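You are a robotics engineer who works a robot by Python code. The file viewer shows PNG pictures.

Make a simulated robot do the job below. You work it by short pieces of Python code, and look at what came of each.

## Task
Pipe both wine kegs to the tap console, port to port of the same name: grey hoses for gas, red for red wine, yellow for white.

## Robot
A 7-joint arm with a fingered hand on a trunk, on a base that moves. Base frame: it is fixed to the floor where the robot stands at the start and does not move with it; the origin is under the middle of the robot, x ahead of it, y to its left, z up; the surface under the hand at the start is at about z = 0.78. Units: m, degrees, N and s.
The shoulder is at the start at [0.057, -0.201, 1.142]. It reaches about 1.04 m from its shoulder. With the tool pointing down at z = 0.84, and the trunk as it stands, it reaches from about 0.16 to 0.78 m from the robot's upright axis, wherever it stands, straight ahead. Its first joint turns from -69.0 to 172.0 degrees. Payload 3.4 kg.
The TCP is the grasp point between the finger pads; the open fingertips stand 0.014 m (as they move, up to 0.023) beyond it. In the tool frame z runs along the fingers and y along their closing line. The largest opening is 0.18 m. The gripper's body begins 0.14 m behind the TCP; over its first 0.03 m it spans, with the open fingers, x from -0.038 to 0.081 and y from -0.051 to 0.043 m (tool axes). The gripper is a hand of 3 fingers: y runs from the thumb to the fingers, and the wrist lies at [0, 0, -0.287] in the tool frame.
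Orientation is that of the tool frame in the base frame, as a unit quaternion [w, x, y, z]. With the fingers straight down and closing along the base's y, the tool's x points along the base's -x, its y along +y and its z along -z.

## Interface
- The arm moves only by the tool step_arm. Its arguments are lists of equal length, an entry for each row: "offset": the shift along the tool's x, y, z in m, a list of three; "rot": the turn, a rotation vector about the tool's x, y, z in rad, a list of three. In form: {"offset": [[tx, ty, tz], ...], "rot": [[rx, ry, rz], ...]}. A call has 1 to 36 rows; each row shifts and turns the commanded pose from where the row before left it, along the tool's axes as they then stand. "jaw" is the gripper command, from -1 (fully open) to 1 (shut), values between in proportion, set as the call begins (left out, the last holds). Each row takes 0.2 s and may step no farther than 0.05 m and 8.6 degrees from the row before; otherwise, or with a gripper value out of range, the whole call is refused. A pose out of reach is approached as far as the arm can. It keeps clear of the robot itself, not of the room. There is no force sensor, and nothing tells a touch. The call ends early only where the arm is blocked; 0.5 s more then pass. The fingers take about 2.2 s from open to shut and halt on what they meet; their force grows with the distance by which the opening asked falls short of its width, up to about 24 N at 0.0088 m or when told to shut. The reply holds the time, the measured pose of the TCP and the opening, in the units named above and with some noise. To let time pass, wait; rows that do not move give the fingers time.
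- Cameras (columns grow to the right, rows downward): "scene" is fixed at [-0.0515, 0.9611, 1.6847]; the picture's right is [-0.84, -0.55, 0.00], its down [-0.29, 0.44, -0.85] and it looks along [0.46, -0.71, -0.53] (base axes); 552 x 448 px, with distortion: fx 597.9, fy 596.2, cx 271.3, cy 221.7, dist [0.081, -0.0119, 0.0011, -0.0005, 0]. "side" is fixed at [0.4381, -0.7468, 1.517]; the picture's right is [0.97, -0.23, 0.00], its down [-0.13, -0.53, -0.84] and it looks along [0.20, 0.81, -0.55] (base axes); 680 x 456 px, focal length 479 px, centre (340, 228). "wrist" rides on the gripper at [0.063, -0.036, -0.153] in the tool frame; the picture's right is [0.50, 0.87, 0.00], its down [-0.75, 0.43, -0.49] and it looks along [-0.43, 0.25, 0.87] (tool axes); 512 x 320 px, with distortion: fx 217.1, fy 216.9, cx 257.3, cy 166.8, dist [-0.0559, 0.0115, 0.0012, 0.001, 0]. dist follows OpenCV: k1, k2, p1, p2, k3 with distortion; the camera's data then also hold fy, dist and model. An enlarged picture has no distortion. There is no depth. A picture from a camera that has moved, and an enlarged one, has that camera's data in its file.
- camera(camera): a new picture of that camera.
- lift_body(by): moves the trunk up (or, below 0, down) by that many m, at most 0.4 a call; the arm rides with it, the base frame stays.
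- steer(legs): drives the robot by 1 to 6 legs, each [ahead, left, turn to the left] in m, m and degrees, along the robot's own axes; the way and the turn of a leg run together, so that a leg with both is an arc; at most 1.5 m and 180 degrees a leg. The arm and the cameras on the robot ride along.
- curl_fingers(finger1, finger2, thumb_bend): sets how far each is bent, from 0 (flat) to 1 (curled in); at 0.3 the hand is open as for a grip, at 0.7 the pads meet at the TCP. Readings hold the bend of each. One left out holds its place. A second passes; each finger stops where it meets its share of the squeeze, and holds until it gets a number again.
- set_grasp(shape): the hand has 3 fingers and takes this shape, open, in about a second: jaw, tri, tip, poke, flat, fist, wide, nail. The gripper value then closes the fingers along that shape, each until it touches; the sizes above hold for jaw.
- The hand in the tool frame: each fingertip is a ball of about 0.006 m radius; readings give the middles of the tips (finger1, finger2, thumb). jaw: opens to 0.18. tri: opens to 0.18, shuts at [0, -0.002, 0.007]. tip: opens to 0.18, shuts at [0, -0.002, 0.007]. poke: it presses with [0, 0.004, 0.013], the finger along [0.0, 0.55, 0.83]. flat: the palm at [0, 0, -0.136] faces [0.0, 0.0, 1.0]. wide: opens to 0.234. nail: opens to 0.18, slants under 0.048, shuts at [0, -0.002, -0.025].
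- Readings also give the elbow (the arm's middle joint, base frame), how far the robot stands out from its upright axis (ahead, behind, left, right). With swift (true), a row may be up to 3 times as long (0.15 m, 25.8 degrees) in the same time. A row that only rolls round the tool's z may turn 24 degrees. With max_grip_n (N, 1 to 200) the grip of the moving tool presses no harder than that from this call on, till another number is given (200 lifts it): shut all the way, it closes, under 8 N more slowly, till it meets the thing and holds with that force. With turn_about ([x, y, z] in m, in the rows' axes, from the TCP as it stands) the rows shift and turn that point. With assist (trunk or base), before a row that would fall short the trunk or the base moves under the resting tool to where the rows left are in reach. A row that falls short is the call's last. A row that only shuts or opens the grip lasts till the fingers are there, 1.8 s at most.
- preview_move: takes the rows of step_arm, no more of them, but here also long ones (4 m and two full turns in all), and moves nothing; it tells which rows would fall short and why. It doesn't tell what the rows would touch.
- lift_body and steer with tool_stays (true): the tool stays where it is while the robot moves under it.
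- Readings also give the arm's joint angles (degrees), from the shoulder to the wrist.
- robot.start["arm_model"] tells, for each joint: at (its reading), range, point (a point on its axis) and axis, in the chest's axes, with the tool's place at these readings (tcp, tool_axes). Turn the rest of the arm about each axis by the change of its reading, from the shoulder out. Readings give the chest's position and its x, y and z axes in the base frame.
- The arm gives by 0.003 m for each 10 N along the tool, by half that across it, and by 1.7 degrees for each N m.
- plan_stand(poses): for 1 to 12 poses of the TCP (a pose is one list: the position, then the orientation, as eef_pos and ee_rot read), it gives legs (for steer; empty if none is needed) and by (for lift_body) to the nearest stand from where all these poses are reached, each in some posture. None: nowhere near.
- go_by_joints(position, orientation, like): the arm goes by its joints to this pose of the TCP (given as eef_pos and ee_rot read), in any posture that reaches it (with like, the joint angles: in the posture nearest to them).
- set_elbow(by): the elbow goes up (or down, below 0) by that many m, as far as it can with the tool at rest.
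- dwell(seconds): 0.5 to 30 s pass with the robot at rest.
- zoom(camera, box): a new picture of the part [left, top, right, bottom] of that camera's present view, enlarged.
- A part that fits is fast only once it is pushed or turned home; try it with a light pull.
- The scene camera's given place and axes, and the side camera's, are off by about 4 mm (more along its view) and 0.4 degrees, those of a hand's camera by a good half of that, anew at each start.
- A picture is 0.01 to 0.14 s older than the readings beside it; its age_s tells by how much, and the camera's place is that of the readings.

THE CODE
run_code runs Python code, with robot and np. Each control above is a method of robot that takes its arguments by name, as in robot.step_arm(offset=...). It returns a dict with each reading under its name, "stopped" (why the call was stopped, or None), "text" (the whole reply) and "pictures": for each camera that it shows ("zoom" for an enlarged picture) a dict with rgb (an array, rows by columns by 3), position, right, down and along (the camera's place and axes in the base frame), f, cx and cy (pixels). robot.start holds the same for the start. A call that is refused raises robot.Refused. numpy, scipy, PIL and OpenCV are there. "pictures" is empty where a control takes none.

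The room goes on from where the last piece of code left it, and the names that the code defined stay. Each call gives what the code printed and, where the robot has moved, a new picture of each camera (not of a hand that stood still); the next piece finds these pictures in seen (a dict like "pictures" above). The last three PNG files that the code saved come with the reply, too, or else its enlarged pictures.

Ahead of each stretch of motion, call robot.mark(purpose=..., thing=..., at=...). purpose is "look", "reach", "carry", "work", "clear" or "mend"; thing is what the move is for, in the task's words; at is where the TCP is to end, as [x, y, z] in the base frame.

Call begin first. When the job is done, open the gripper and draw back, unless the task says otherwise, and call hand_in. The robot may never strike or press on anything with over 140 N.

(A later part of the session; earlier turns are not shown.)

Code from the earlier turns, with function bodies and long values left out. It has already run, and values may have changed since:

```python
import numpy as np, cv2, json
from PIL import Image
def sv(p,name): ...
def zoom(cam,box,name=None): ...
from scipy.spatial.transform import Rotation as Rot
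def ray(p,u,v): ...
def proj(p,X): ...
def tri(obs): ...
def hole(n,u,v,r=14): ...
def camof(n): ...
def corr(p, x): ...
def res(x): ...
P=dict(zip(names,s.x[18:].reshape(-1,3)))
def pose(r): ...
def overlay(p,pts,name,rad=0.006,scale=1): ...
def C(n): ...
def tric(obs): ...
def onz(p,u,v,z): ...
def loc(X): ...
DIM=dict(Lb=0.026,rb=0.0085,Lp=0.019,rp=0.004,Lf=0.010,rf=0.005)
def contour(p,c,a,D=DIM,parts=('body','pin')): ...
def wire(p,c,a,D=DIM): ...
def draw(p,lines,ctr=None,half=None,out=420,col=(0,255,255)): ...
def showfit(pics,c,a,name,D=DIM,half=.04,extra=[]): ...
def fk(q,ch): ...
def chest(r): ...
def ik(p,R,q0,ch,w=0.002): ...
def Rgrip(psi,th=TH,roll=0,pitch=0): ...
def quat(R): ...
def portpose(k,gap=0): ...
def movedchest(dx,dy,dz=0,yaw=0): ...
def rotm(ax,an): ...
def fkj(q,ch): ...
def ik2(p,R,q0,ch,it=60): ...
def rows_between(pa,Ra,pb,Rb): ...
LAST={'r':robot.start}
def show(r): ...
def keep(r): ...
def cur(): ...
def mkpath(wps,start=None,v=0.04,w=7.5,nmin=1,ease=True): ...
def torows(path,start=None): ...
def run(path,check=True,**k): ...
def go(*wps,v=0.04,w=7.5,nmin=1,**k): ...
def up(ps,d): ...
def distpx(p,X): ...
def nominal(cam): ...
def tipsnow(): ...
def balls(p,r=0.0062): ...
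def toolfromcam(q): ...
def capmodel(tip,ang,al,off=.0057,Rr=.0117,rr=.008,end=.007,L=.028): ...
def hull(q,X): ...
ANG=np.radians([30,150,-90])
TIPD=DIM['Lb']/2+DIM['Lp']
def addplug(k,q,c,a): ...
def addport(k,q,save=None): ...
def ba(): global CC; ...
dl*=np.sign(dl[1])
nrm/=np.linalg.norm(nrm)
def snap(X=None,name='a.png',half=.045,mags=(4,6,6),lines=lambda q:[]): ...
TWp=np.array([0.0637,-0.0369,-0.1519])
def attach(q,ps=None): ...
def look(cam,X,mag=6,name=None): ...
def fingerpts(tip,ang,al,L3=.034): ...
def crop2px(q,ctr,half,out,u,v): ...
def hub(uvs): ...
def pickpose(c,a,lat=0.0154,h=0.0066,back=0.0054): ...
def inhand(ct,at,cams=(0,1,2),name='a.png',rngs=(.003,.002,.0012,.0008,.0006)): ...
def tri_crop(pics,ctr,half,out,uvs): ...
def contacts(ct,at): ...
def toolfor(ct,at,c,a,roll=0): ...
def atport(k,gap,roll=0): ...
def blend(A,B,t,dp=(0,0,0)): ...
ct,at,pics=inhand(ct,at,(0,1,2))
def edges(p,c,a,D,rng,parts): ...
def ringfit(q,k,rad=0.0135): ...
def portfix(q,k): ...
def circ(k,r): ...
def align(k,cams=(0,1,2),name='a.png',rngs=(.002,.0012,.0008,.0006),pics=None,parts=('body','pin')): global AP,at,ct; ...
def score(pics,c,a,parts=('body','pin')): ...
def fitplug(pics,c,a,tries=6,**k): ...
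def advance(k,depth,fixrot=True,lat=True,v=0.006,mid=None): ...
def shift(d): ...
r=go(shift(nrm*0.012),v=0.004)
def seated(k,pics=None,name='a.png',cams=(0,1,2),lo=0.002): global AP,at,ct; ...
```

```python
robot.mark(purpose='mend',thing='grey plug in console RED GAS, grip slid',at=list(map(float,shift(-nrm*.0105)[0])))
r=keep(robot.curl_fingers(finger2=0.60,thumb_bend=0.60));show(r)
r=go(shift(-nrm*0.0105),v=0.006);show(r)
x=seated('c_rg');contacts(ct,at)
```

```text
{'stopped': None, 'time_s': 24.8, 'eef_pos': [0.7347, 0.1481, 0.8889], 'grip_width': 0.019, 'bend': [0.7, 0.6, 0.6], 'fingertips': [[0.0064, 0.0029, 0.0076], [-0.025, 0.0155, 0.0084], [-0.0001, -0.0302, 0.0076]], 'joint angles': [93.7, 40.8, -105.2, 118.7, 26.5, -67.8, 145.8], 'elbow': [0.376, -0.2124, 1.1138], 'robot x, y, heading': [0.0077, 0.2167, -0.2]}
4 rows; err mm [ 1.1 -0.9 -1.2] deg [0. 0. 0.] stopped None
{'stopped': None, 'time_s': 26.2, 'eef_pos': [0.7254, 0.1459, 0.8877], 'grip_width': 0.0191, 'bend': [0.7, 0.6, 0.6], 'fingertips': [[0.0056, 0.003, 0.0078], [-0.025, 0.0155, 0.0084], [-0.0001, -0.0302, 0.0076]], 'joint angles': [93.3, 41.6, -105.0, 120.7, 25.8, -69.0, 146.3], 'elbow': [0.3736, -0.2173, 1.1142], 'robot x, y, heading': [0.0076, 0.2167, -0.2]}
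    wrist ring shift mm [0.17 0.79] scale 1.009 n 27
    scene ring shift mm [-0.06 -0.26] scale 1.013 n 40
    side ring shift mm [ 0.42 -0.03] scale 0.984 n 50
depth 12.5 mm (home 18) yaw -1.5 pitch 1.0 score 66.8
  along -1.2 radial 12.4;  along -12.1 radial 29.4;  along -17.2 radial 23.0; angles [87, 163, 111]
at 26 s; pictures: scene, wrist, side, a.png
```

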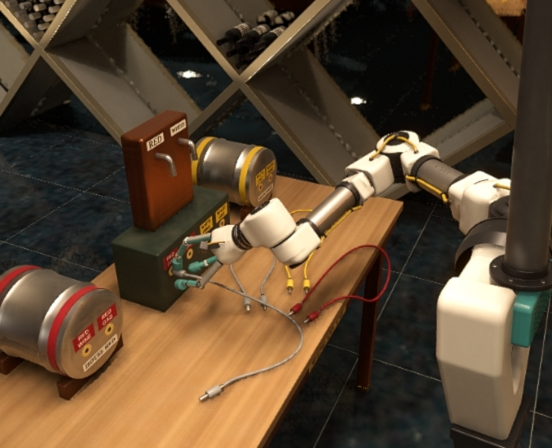

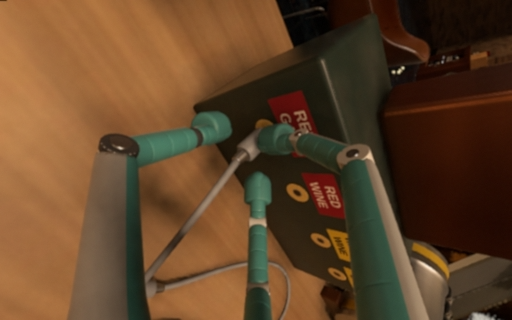

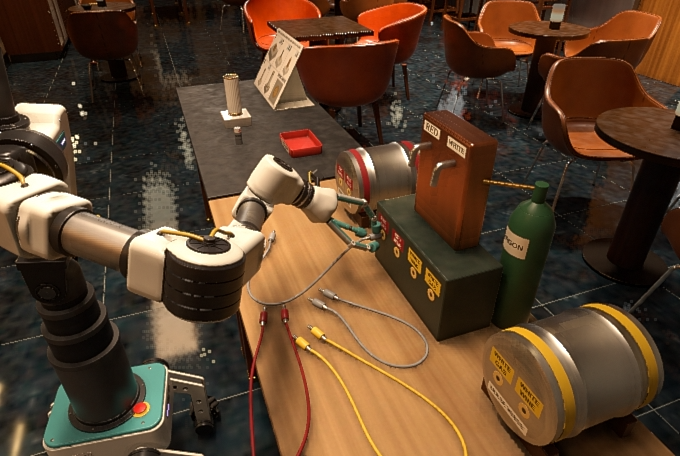

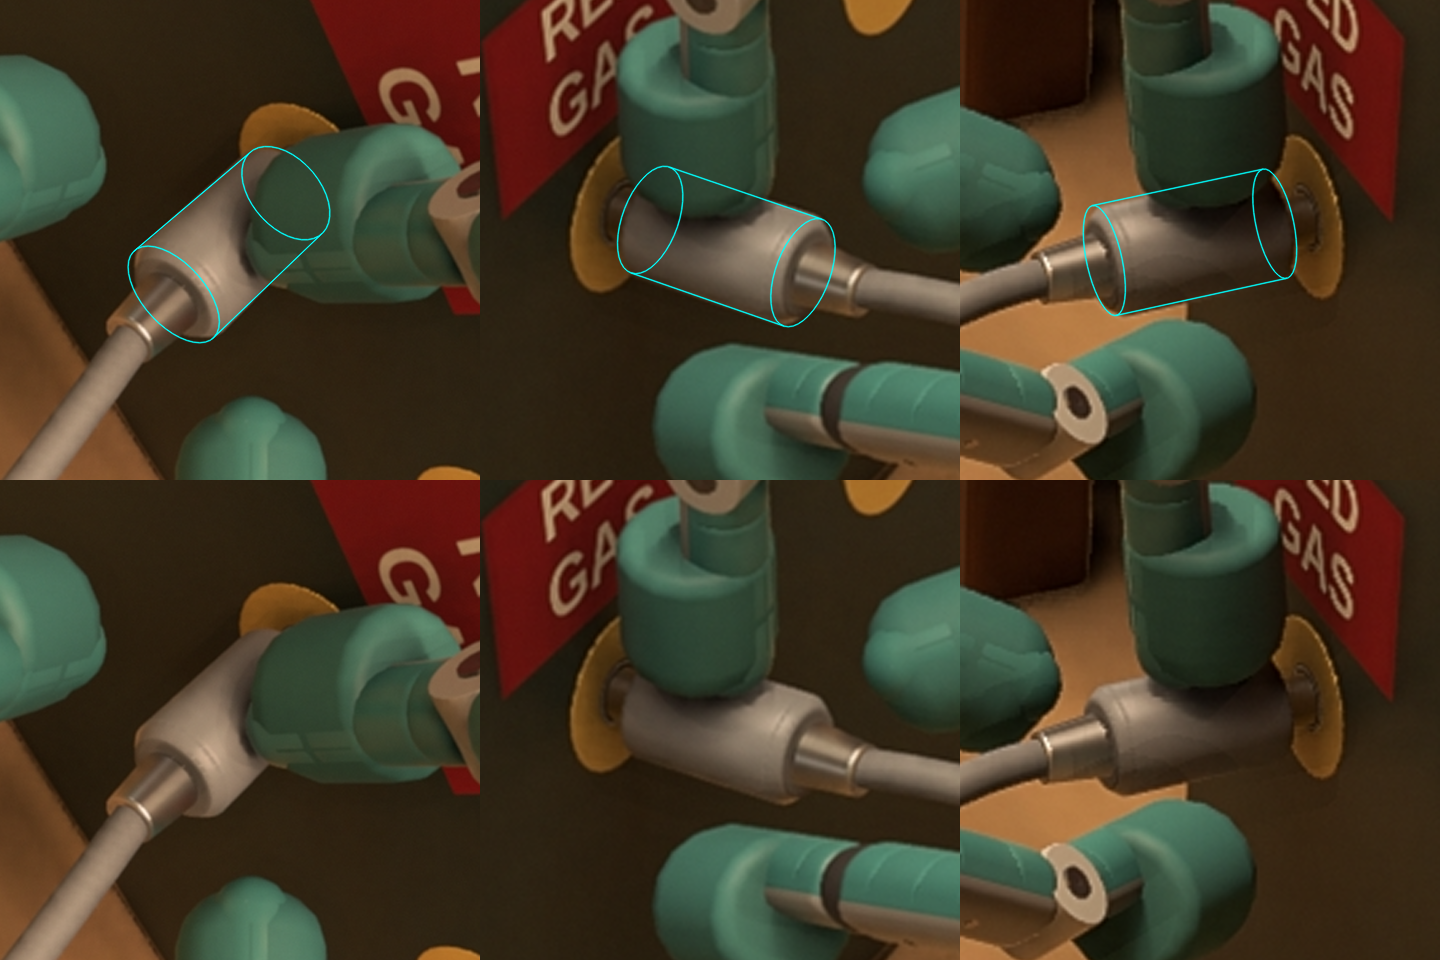

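```python
r=keep(robot.curl_fingers(finger2=0.78,thumb_bend=0.78));show(r)
x=seated('c_rg');contacts(ct,at)
```

```text
{'stopped': None, 'time_s': 27.3, 'eef_pos': [0.7238, 0.1481, 0.8894], 'grip_width': 0.0002, 'bend': [0.7, 0.68, 0.67], 'fingertips': [[0.0066, 0.0032, 0.0065], [-0.0087, 0.0096, 0.0039], [-0.0001, -0.009, 0.0044]], 'joint angles': [93.3, 41.5, -105.0, 120.8, 26.0, -69.0, 146.4], 'elbow': [0.3736, -0.2173, 1.1142], 'robot x, y, heading': [0.0076, 0.2168, -0.2]}
    wrist ring shift mm [1.12 0.21] scale 1.032 n 25
    scene ring shift mm [-0.11 -0.23] scale 1.008 n 42
    side ring shift mm [ 0.19 -0.09] scale 0.999 n 54
depth 17.0 mm (home 18) yaw 2.1 pitch -0.3 score 32.9
  along -7.6 radial 15.2;  along -16.0 radial 14.6;  along -16.9 radial 11.5; angles [58, 103, 44]
at 27 s; pictures: scene, wrist, side, a.png
```

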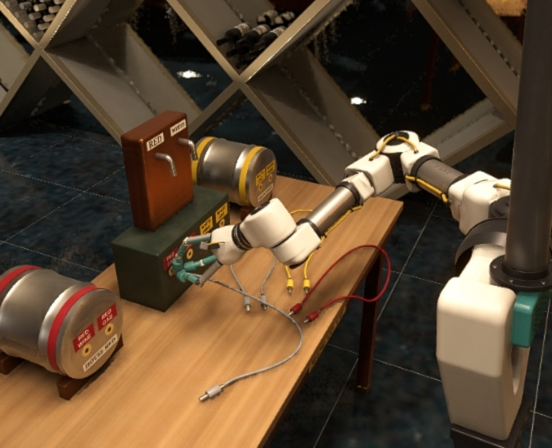

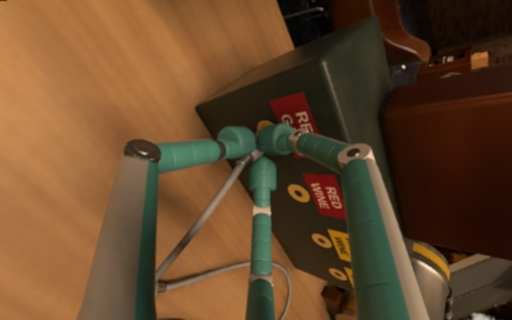

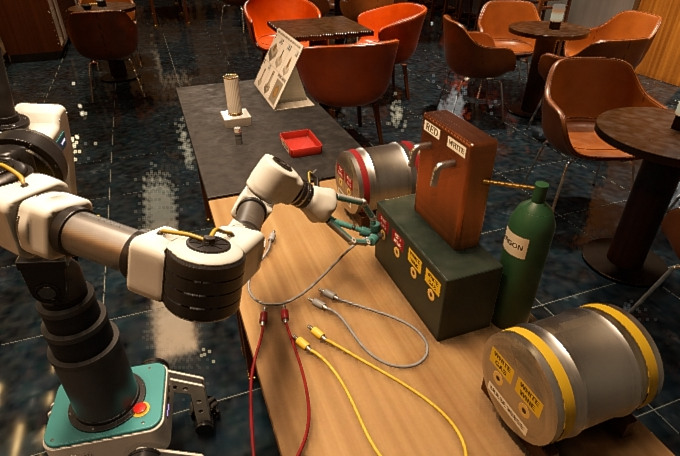

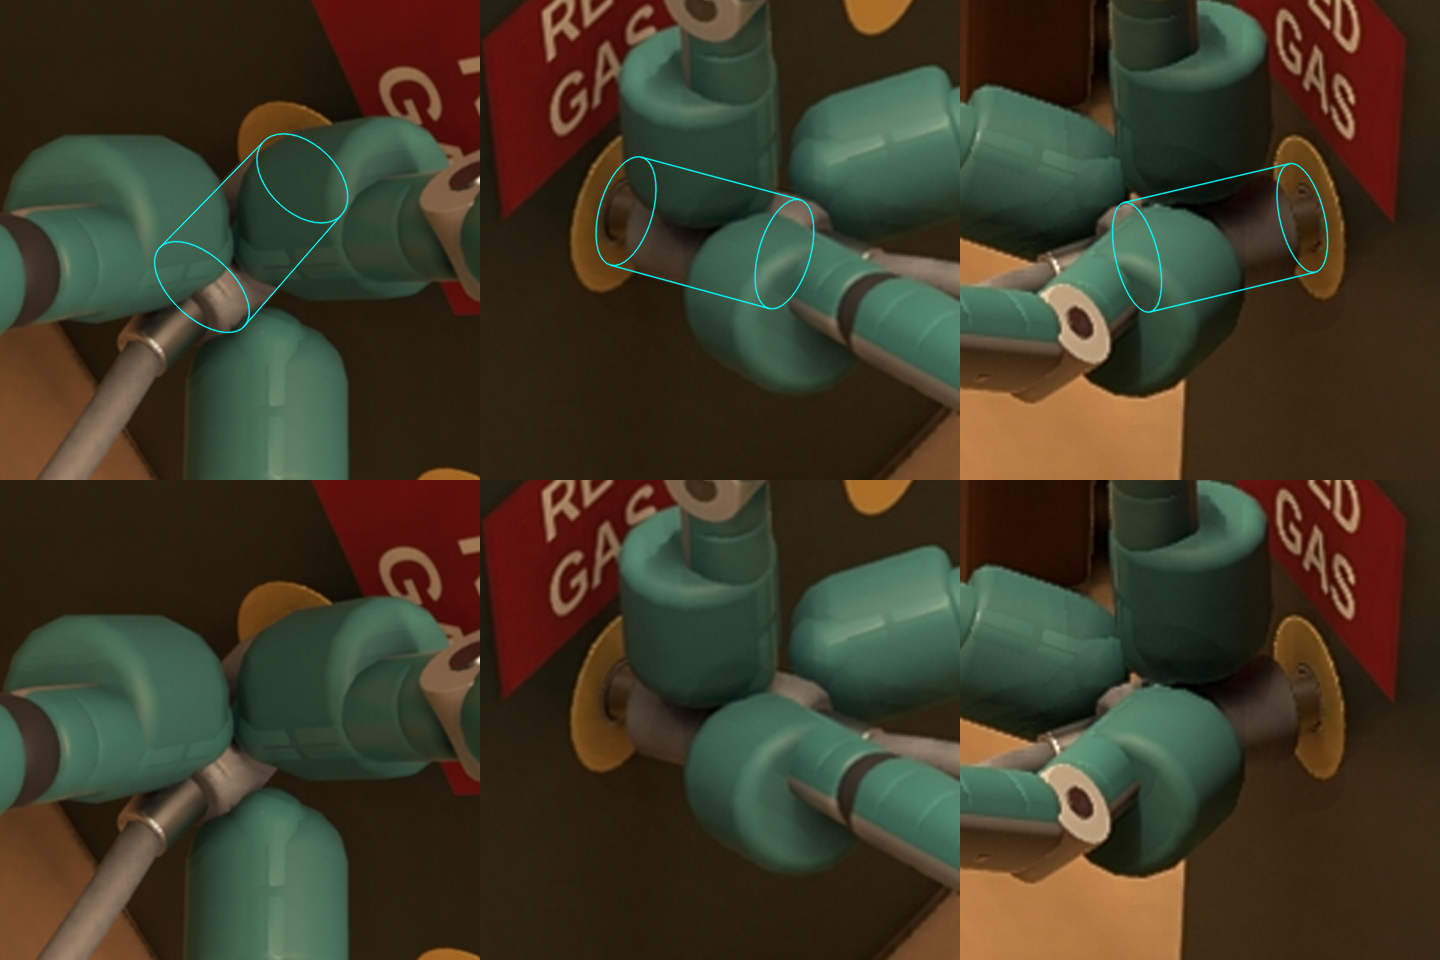

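```python
def rad(b): return 0.096-(b-0.3)*0.224
def tipnom(i,b): return np.array([np.cos(ANG[i])*rad(b),np.sin(ANG[i])*rad(b),0.007])
PHI=np.radians(40);aB=np.array([np.sin(PHI)*np.cos(ANG[0]),np.sin(PHI)*np.sin(ANG[0]),np.cos(PHI)])
def fixpose(q):
    """take the tool's place from the wrist picture that was fixed on a port"""
    p,R=cur();LAST['r']=dict(LAST['r']);LAST['r']['eef_pos']=list(q['position']-R@TWp);print('pose fix mm',(cur()[0]-p)*1000)
fixpose(AP[0])
def tailpose(k,s,b=0.685,dz=-0.001):
    mid=(tipnom(1,b)+tipnom(2,b))/2
    return toolfor(mid,aB,P[k]-nrm*s+[0,0,dz],nrm)
p,R=cur();tp_=tailpose('c_rg',.043);d=tp_[0]-p;print(d@nrm,d@dl,d[2],np.degrees(Rot.from_matrix(tp_[1]@R.T).as_rotvec()))
for i,b in enumerate((.655,.685,.685)):
    d=tp_[0]+tp_[1]@tipnom(i,b)-P['c_rg'];print(d@nrm,d@dl,d[2])
robot.mark(purpose='work',thing='press grey plug home in console RED GAS',at=list(map(float,tailpose('c_rg',.03)[0])))
est=LAST['r']['eef_pos']
r=keep(robot.curl_fingers(finger1=0.655,finger2=0.685,thumb_bend=0.685));show(r)
LAST['r']=dict(r);LAST['r']['eef_pos']=est
r=go(up(tailpose('c_rg',.043),.002),tailpose('c_rg',.044),v=0.005);show(r)
x=seated('c_rg');contacts(ct,at)
```

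```text
pose fix mm [-0.595   0.5831 -0.7757]
-0.012407431290316105 -0.0013466332319746616 -0.00568426061953109 [ 2.8803  0.468  -2.4605]
-0.029270056657095592 -6.422714219640847e-06 0.015362709305021371
-0.04300000000000001 -0.008451989130548837 -0.0010000000000000009
-0.043 0.008452825273977997 -0.0010000000000000009
{'stopped': None, 'time_s': 28.3, 'eef_pos': [0.7245, 0.1459, 0.8931], 'grip_width': 0.0109, 'bend': [0.65, 0.67, 0.69], 'fingertips': [[0.0149, 0.0077, 0.0078], [-0.0102, 0.0025, 0.0102], [0.0, -0.0118, 0.0092]], 'joint angles': [93.5, 41.6, -104.9, 120.8, 26.0, -69.1, 146.2], 'elbow': [0.3714, -0.2193, 1.1172], 'robot x, y, heading': [0.0076, 0.2167, -0.2]}
5 rows; err mm [0.6 0.3 0.8] deg [0.17 0.27 0.35] stopped None
{'stopped': None, 'time_s': 29.8, 'eef_pos': [0.7107, 0.1459, 0.8837], 'grip_width': 0.0125, 'bend': [0.65, 0.67, 0.66], 'fingertips': [[0.0149, 0.0077, 0.0078], [-0.0102, 0.0095, 0.007], [0.0006, -0.014, 0.0059]], 'joint angles': [91.6, 42.8, -104.0, 122.6, 25.2, -69.8, 149.7], 'elbow': [0.3687, -0.2235, 1.1029], 'robot x, y, heading': [0.0076, 0.2167, -0.2]}
    wrist ring shift mm [-0.55 -0.87] scale 1.014 n 30
    scene ring shift mm [-0.25 -0.04] scale 0.995 n 49
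    side ring shift mm [ 0.17 -0.11] scale 1.0 n 54
depth 12.1 mm (home 18) yaw 0.1 pitch 2.2 score 60.0
  along -8.3 radial 16.9;  along -22.9 radial 13.2;  along -25.4 radial 12.8; angles [85, 167, 82]
at 30 s; pictures: scene, wrist, side, a.png
```

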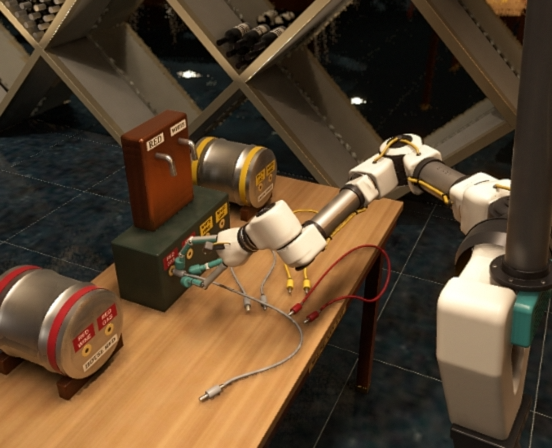

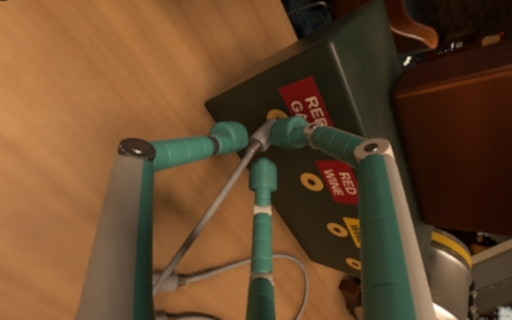

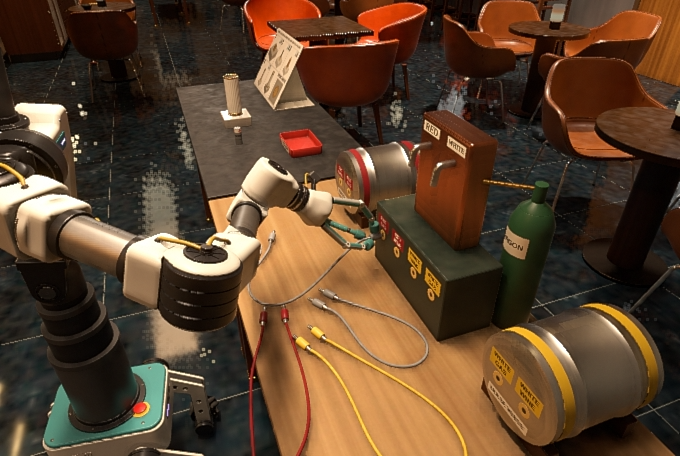

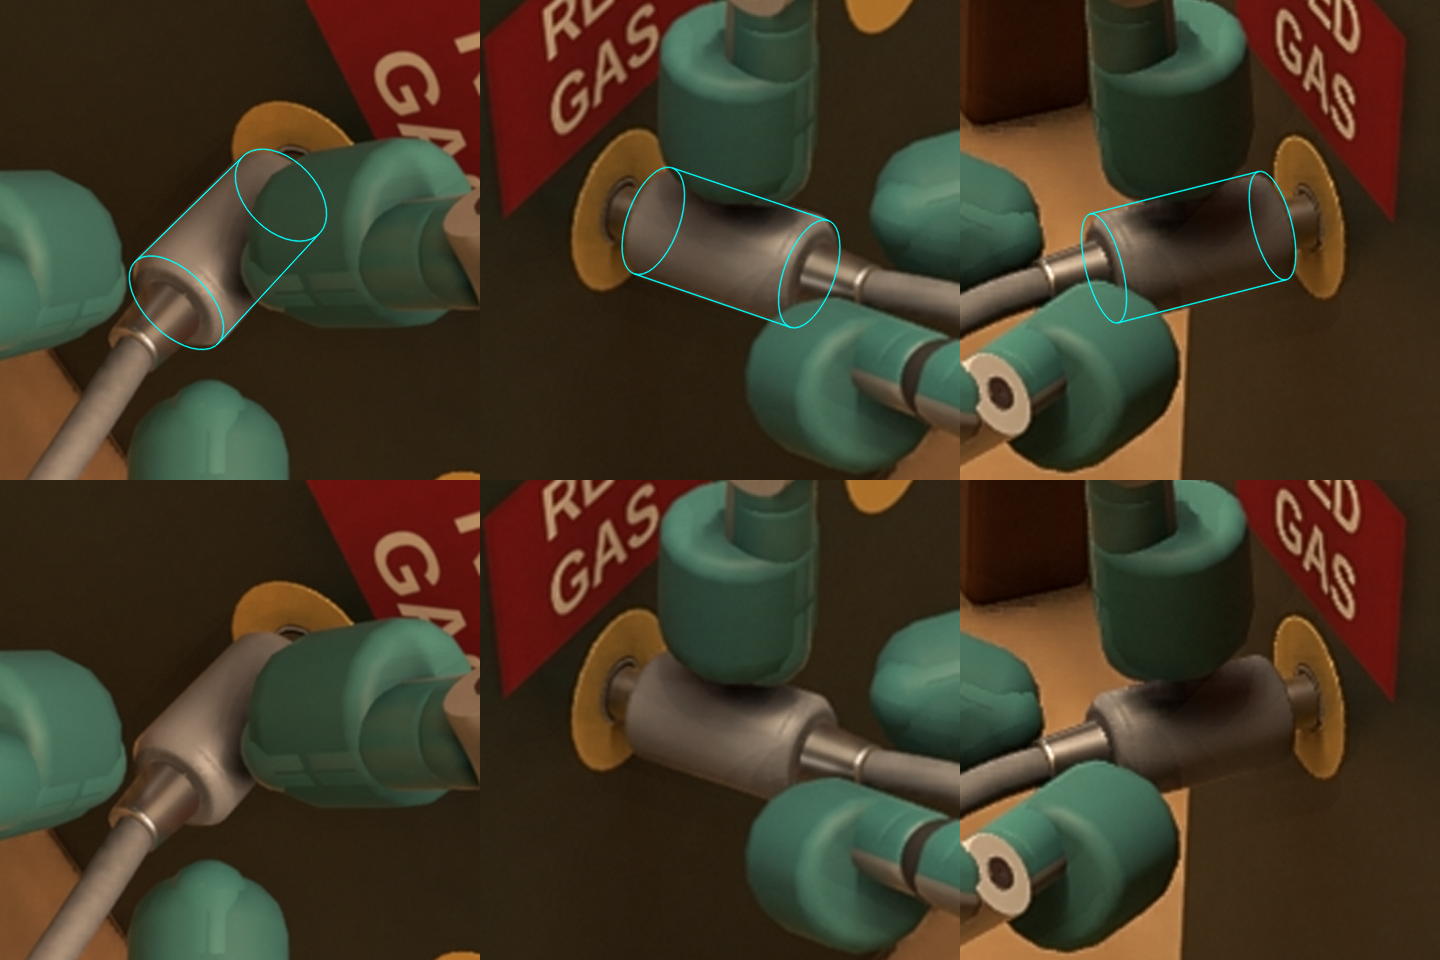

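```python
r=go(shift(-nrm*0.008),v=0.004);show(r)
x=seated('c_rg');contacts(ct,at)
```

```text
4 rows; err mm [ 0.  -0.6 -0.5] deg [ 0.  0. -0.] stopped None
{'stopped': None, 'time_s': 31.0, 'eef_pos': [0.7028, 0.1443, 0.8832], 'grip_width': 0.0102, 'bend': [0.65, 0.68, 0.67], 'fingertips': [[0.0149, 0.0077, 0.0078], [-0.0114, 0.0054, 0.0072], [-0.0002, -0.011, 0.0069]], 'joint angles': [92.3, 43.3, -105.0, 124.0, 24.8, -70.3, 150.7], 'elbow': [0.366, -0.2256, 1.1092], 'robot x, y, heading': [0.0076, 0.2167, -0.2]}
    wrist ring shift mm [-0.75 -0.27] scale 1.008 n 34
    scene ring shift mm [-0.22  0.  ] scale 0.997 n 58
    side ring shift mm [ 0.17 -0.08] scale 0.998 n 54
depth 12.3 mm (home 18) yaw 0.6 pitch 3.0 score 67.1
  along -16.3 radial 17.2;  along -33.2 radial 10.2;  along -32.3 radial 9.7; angles [92, 171, 79]
at 31 s; pictures: scene, wrist, side, a.png
```

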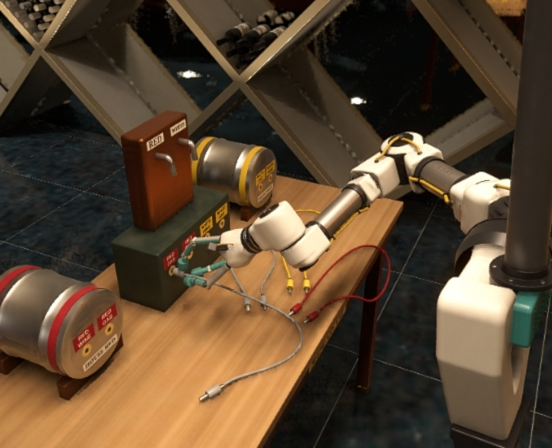

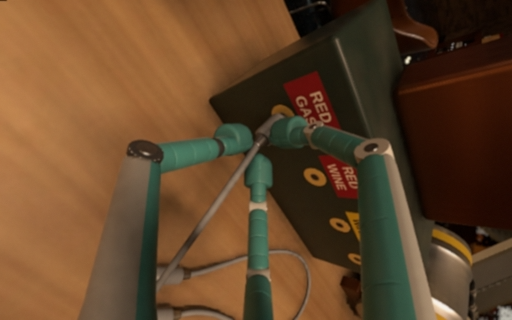

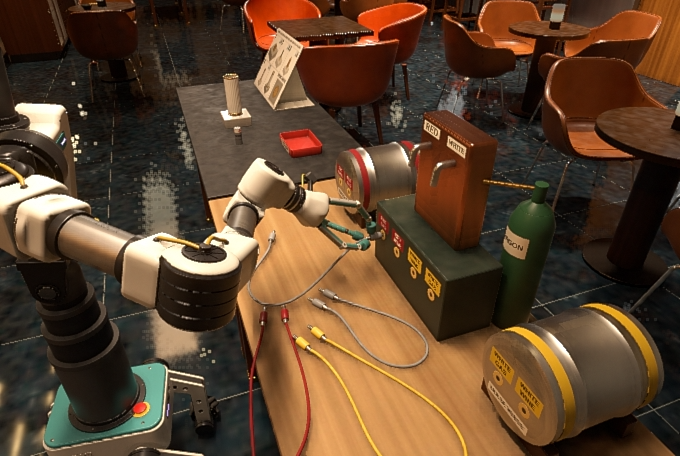

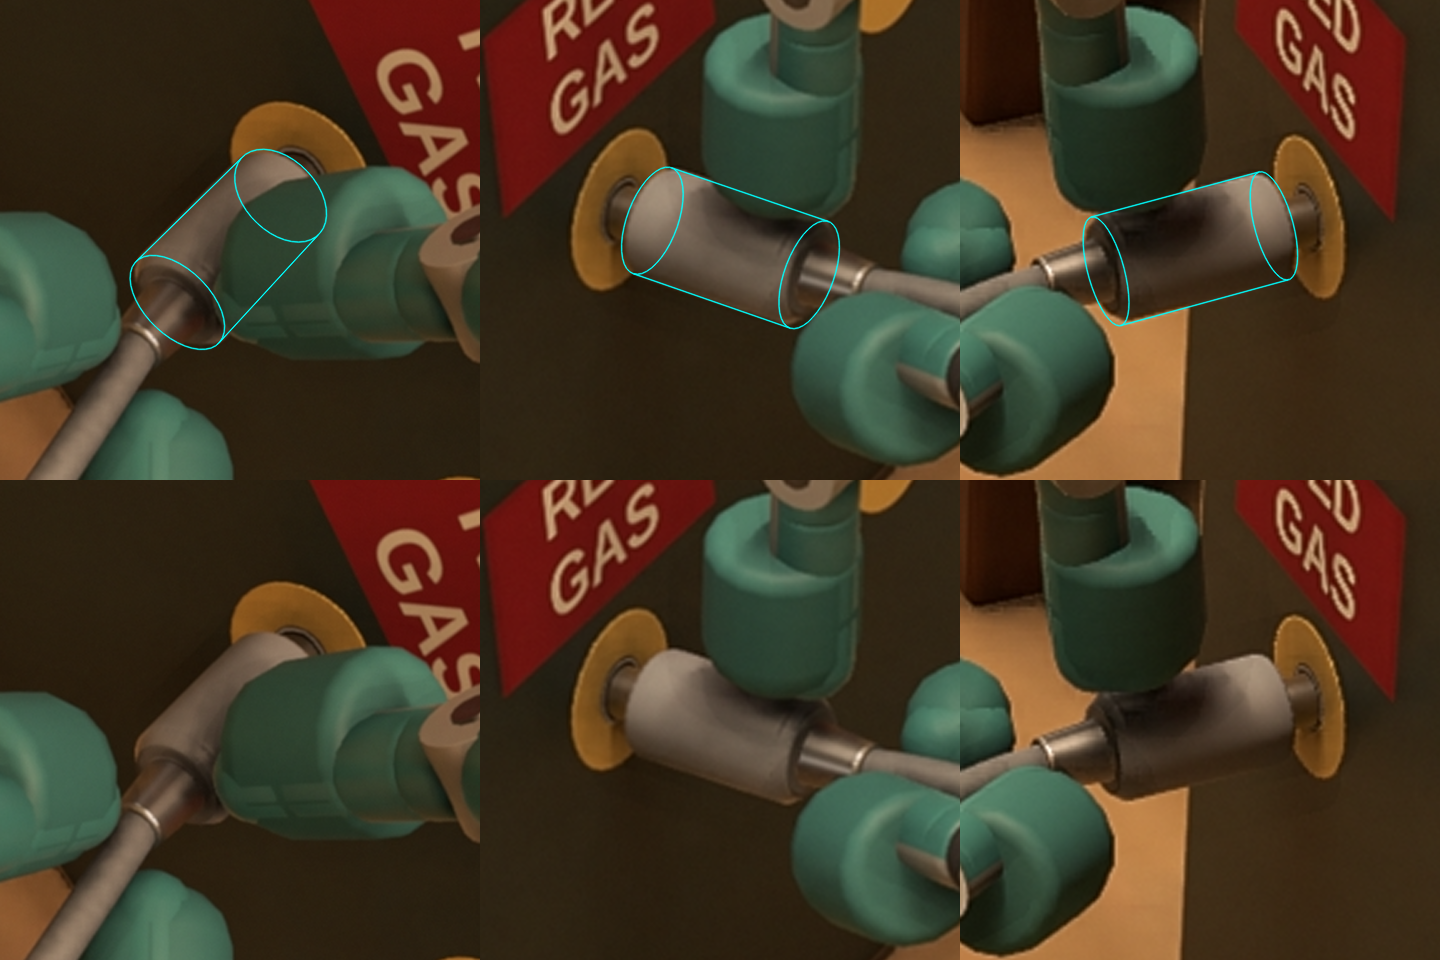

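```python
r=keep(robot.curl_fingers(finger2=0.70,thumb_bend=0.70));show(r)
r=go(shift(nrm*0.003+[0,0,-.0015]),shift(nrm*0.013+[0,0,-.0015]),v=0.004);show(r)
x=seated('c_rg');contacts(ct,at)
```

```text
{'stopped': None, 'time_s': 31.9, 'eef_pos': [0.7035, 0.1429, 0.883], 'grip_width': 0.0085, 'bend': [0.65, 0.68, 0.69], 'fingertips': [[0.0149, 0.0077, 0.0078], [-0.0082, 0.0049, 0.0078], [-0.0002, -0.008, 0.0075]], 'joint angles': [92.3, 43.3, -105.0, 124.1, 24.8, -70.3, 150.7], 'elbow': [0.366, -0.2256, 1.1092], 'robot x, y, heading': [0.0076, 0.2167, -0.2]}
5 rows; err mm [-4.2  0.3 -0.9] deg [0.19 0.35 0.19] stopped None
{'stopped': None, 'time_s': 33.5, 'eef_pos': [0.7122, 0.1448, 0.8806], 'grip_width': 0.0074, 'bend': [0.65, 0.68, 0.7], 'fingertips': [[0.0149, 0.0077, 0.0078], [-0.0087, 0.0056, 0.0078], [-0.0001, -0.0071, 0.0078]], 'joint angles': [92.0, 42.6, -104.6, 122.1, 25.6, -69.1, 149.8], 'elbow': [0.3656, -0.2227, 1.1078], 'robot x, y, heading': [0.0075, 0.2167, -0.2]}
    wrist ring shift mm [-0.06  0.68] scale 1.004 n 30
    scene ring shift mm [-0.3   0.01] scale 0.994 n 48
    side ring shift mm [ 0.18 -0.1 ] scale 1.001 n 50
depth 12.6 mm (home 18) yaw 2.0 pitch 1.7 score 50.7
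  along -7.6 radial 13.4;  along -22.3 radial 9.2;  along -21.2 radial 6.7; angles [110, 148, 102]
at 33 s; pictures: scene, wrist, side, a.png
```

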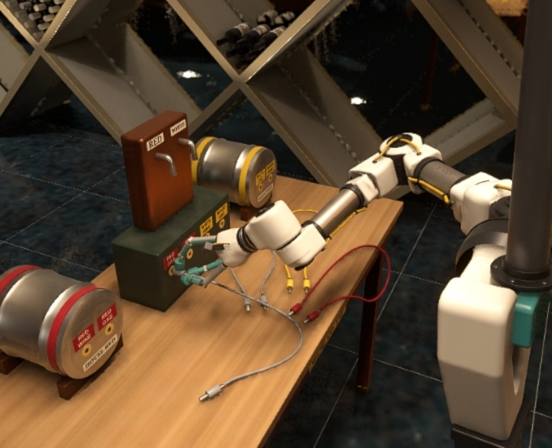

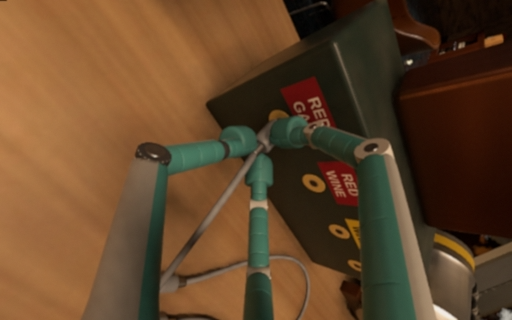

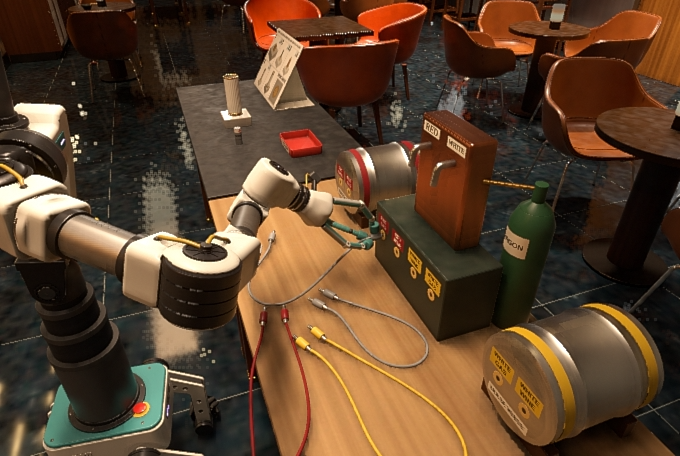

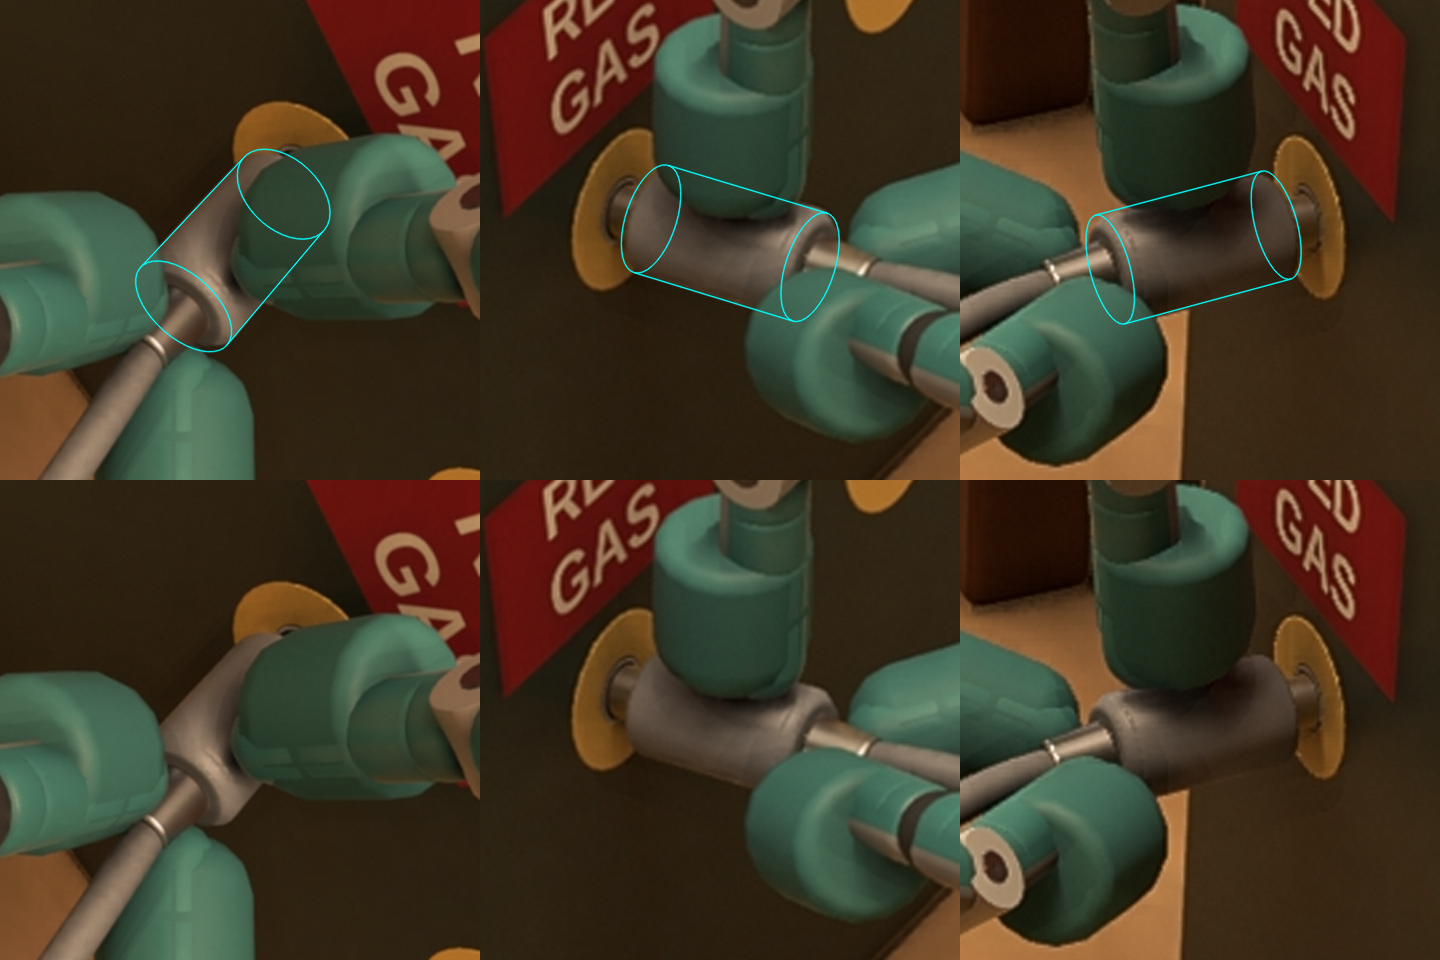

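```python
r=go(shift(nrm*0.009),v=0.003);show(r)
x=seated('c_rg');contacts(ct,at)
```

```text
5 rows; err mm [-0.9 -0.3 -0.1] deg [-0.18  0.07  0.04] stopped None
{'stopped': None, 'time_s': 35.0, 'eef_pos': [0.7202, 0.1456, 0.8805], 'grip_width': 0.0079, 'bend': [0.65, 0.68, 0.7], 'fingertips': [[0.0149, 0.0077, 0.0078], [-0.0076, 0.0051, 0.009], [-0.0001, -0.0077, 0.0088]], 'joint angles': [92.0, 41.9, -104.2, 120.5, 26.4, -68.3, 148.9], 'elbow': [0.372, -0.2202, 1.1066], 'robot x, y, heading': [0.0075, 0.2167, -0.2]}
    wrist ring shift mm [0.36 1.41] scale 1.012 n 26
    scene ring shift mm [ 0.03 -0.43] scale 1.026 n 34
    side ring shift mm [ 0.15 -0.3 ] scale 1.017 n 40
depth 18.2 mm (home 18) yaw 1.6 pitch 3.3 score 42.7
  along -4.9 radial 13.5;  along -18.6 radial 8.9;  along -18.4 radial 6.6; angles [105, 147, 107]
at 35 s; pictures: scene, wrist, side, a.png
```

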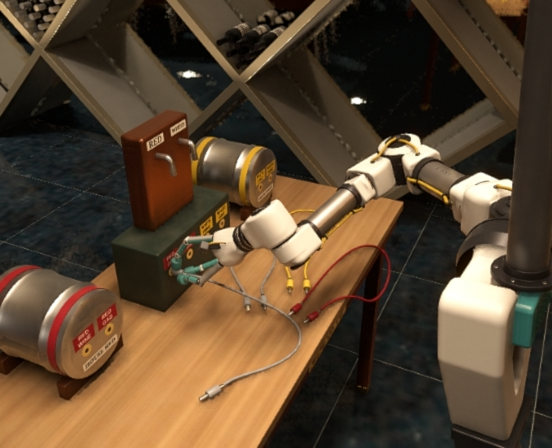

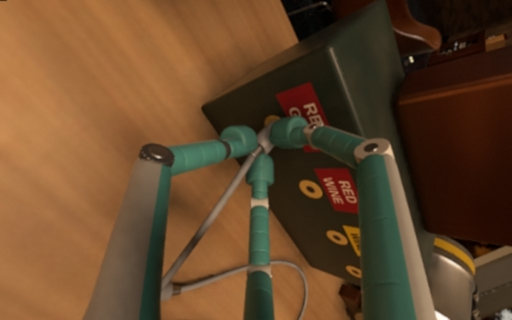

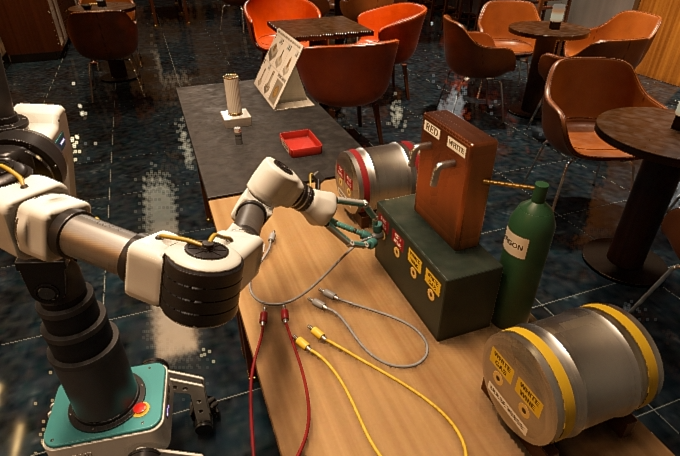

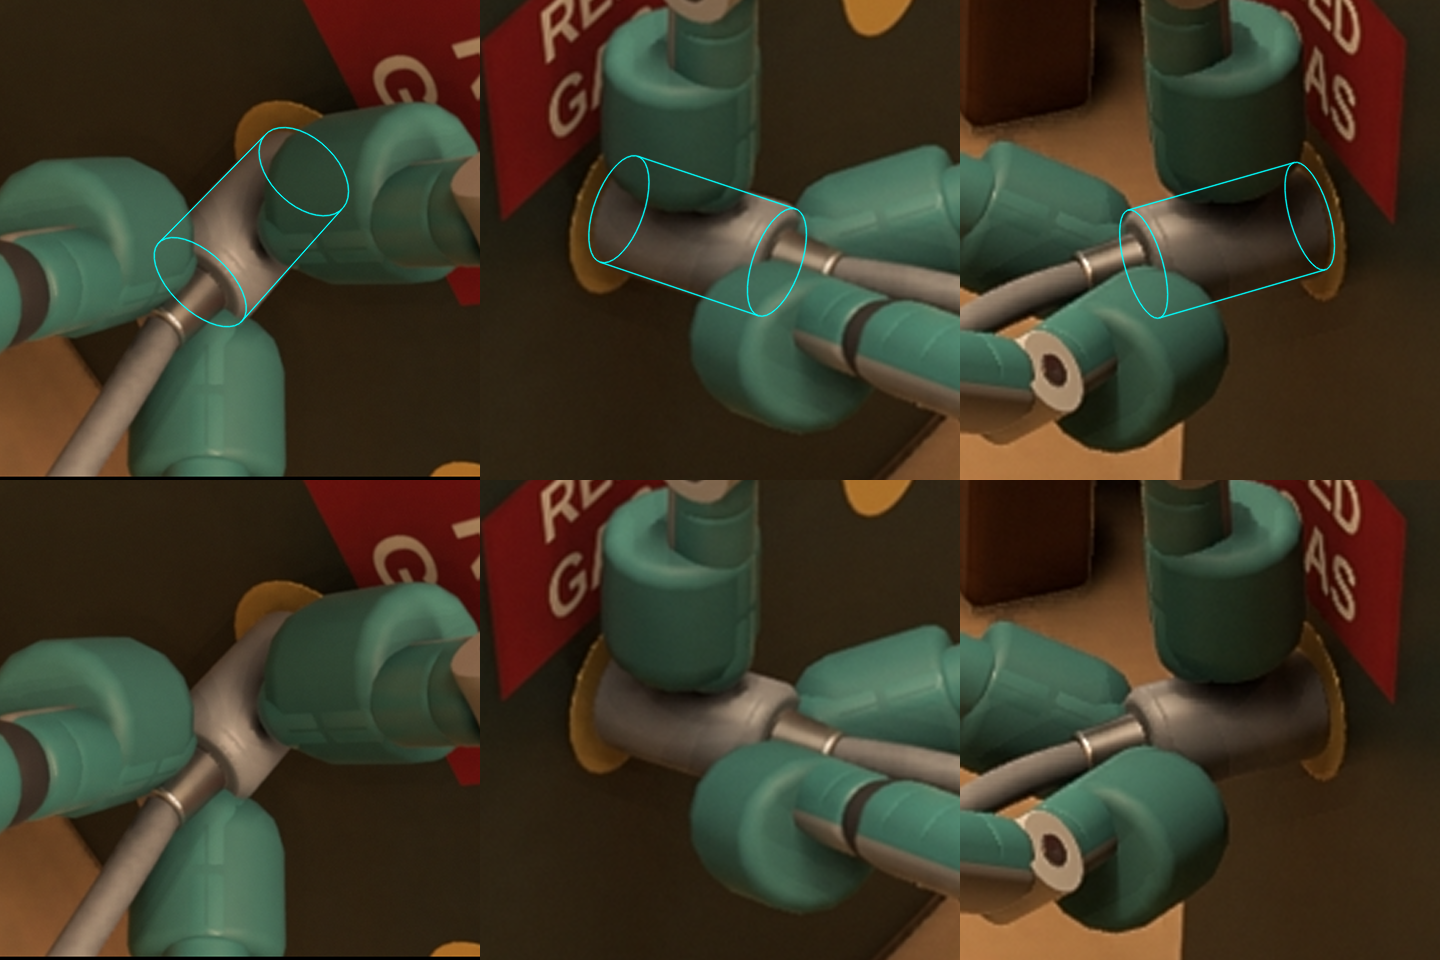

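```python
r=go(shift(nrm*0.002),v=0.002);show(r)
x=seated('c_rg',name='b.png');contacts(ct,at);fixpose(AP[0]);est=LAST['r']['eef_pos']
def bodypose(k,along,dz=-0.001,depth=0.018,r_=0.0143):
    mid=np.array([-np.cos(ANG[0])*r_/2,-np.sin(ANG[0])*r_/2,0.0075])
    return toolfor(mid,aB,P[k]+nrm*(depth-TIPD+along)+[0,0,dz],nrm)
r=keep(robot.curl_fingers(finger1=0.672,finger2=0.63,thumb_bend=0.63));show(r)
LAST['r']=dict(r);LAST['r']['eef_pos']=est
tp_=bodypose('c_rg',-0.008);d=tp_[0]-cur()[0];print(d@nrm,d@dl,d[2])
r=go(tp_,v=0.005);show(r)
r=keep(robot.curl_fingers(finger2=0.72,thumb_bend=0.72));show(r)
x=seated('c_rg');contacts(ct,at)
```

```text
2 rows; err mm [ 1.8 -0.4 -0.1] deg [-0.05 -0.04 -0.15] stopped None
{'stopped': None, 'time_s': 36.1, 'eef_pos': [0.724, 0.1455, 0.8804], 'grip_width': 0.0102, 'bend': [0.65, 0.69, 0.67], 'fingertips': [[0.0149, 0.0077, 0.0078], [-0.0096, 0.0017, 0.0062], [0.0, -0.0113, 0.0053]], 'joint angles': [92.0, 41.8, -104.1, 119.9, 26.4, -68.1, 148.8], 'elbow': [0.3746, -0.2177, 1.1064], 'robot x, y, heading': [0.0076, 0.2167, -0.2]}
    wrist ring shift mm [-0.45  0.36] scale 1.003 n 25
    scene ring shift mm [ 0.14 -0.6 ] scale 1.042 n 31
    side ring shift mm [-0.1  -0.66] scale 1.048 n 32
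depth 18.8 mm (home 18) yaw -0.2 pitch 3.5 score 45.2
  along -1.6 radial 13.3;  along -19.6 radial 8.8;  along -19.1 radial 7.9; angles [106, 152, 102]
pose fix mm [0.4798 0.1063 0.3023]
{'stopped': None, 'time_s': 37.5, 'eef_pos': [0.7288, 0.146, 0.8812], 'grip_width': 0.0146, 'bend': [0.68, 0.64, 0.63], 'fingertips': [[0.0109, 0.0074, 0.0049], [-0.0201, 0.0075, 0.0073], [0.0004, -0.0199, 0.0059]], 'joint angles': [91.9, 41.7, -104.0, 119.5, 26.0, -67.9, 148.8], 'elbow': [0.3725, -0.2186, 1.1099], 'robot x, y, heading': [0.0076, 0.2167, -0.2]}
0.008794645308340725 0.0018628116578666577 0.0042980748990216755
4 rows; err mm [3.9 0.8 1.3] deg [-0.25 -0.05 -0.22] stopped None
{'stopped': None, 'time_s': 38.9, 'eef_pos': [0.7369, 0.1494, 0.8863], 'grip_width': 0.0146, 'bend': [0.67, 0.64, 0.63], 'fingertips': [[0.0117, 0.0075, 0.0069], [-0.0201, 0.0075, 0.0073], [0.0004, -0.0199, 0.0059]], 'joint angles': [92.3, 40.4, -103.5, 118.2, 26.9, -68.5, 148.3], 'elbow': [0.3767, -0.2119, 1.1085], 'robot x, y, heading': [0.0076, 0.2167, -0.2]}
{'stopped': None, 'time_s': 40.3, 'eef_pos': [0.736, 0.1496, 0.886], 'grip_width': 0.0065, 'bend': [0.67, 0.67, 0.69], 'fingertips': [[0.0107, 0.0058, 0.008], [-0.0099, 0.0092, 0.0067], [0.0005, -0.0118, 0.0096]], 'joint angles': [92.2, 40.5, -103.5, 118.2, 26.9, -68.4, 148.3], 'elbow': [0.3774, -0.2098, 1.1091], 'robot x, y, heading': [0.0076, 0.2167, -0.2]}
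    wrist ring shift mm [ 0.43 -0.39] scale 0.992 n 27
    scene ring shift mm [-0.22 -0.31] scale 1.0 n 21
    side ring shift mm [ 0.16 -0.09] scale 0.996 n 25
depth 18.7 mm (home 18) yaw 0.3 pitch 2.6 score 47.9
  along 7.9 radial 14.8;  along -4.0 radial 12.7;  along -2.8 radial 11.2; angles [77, 160, 83]
at 40 s; pictures: scene, wrist, side, b.png, a.png
```

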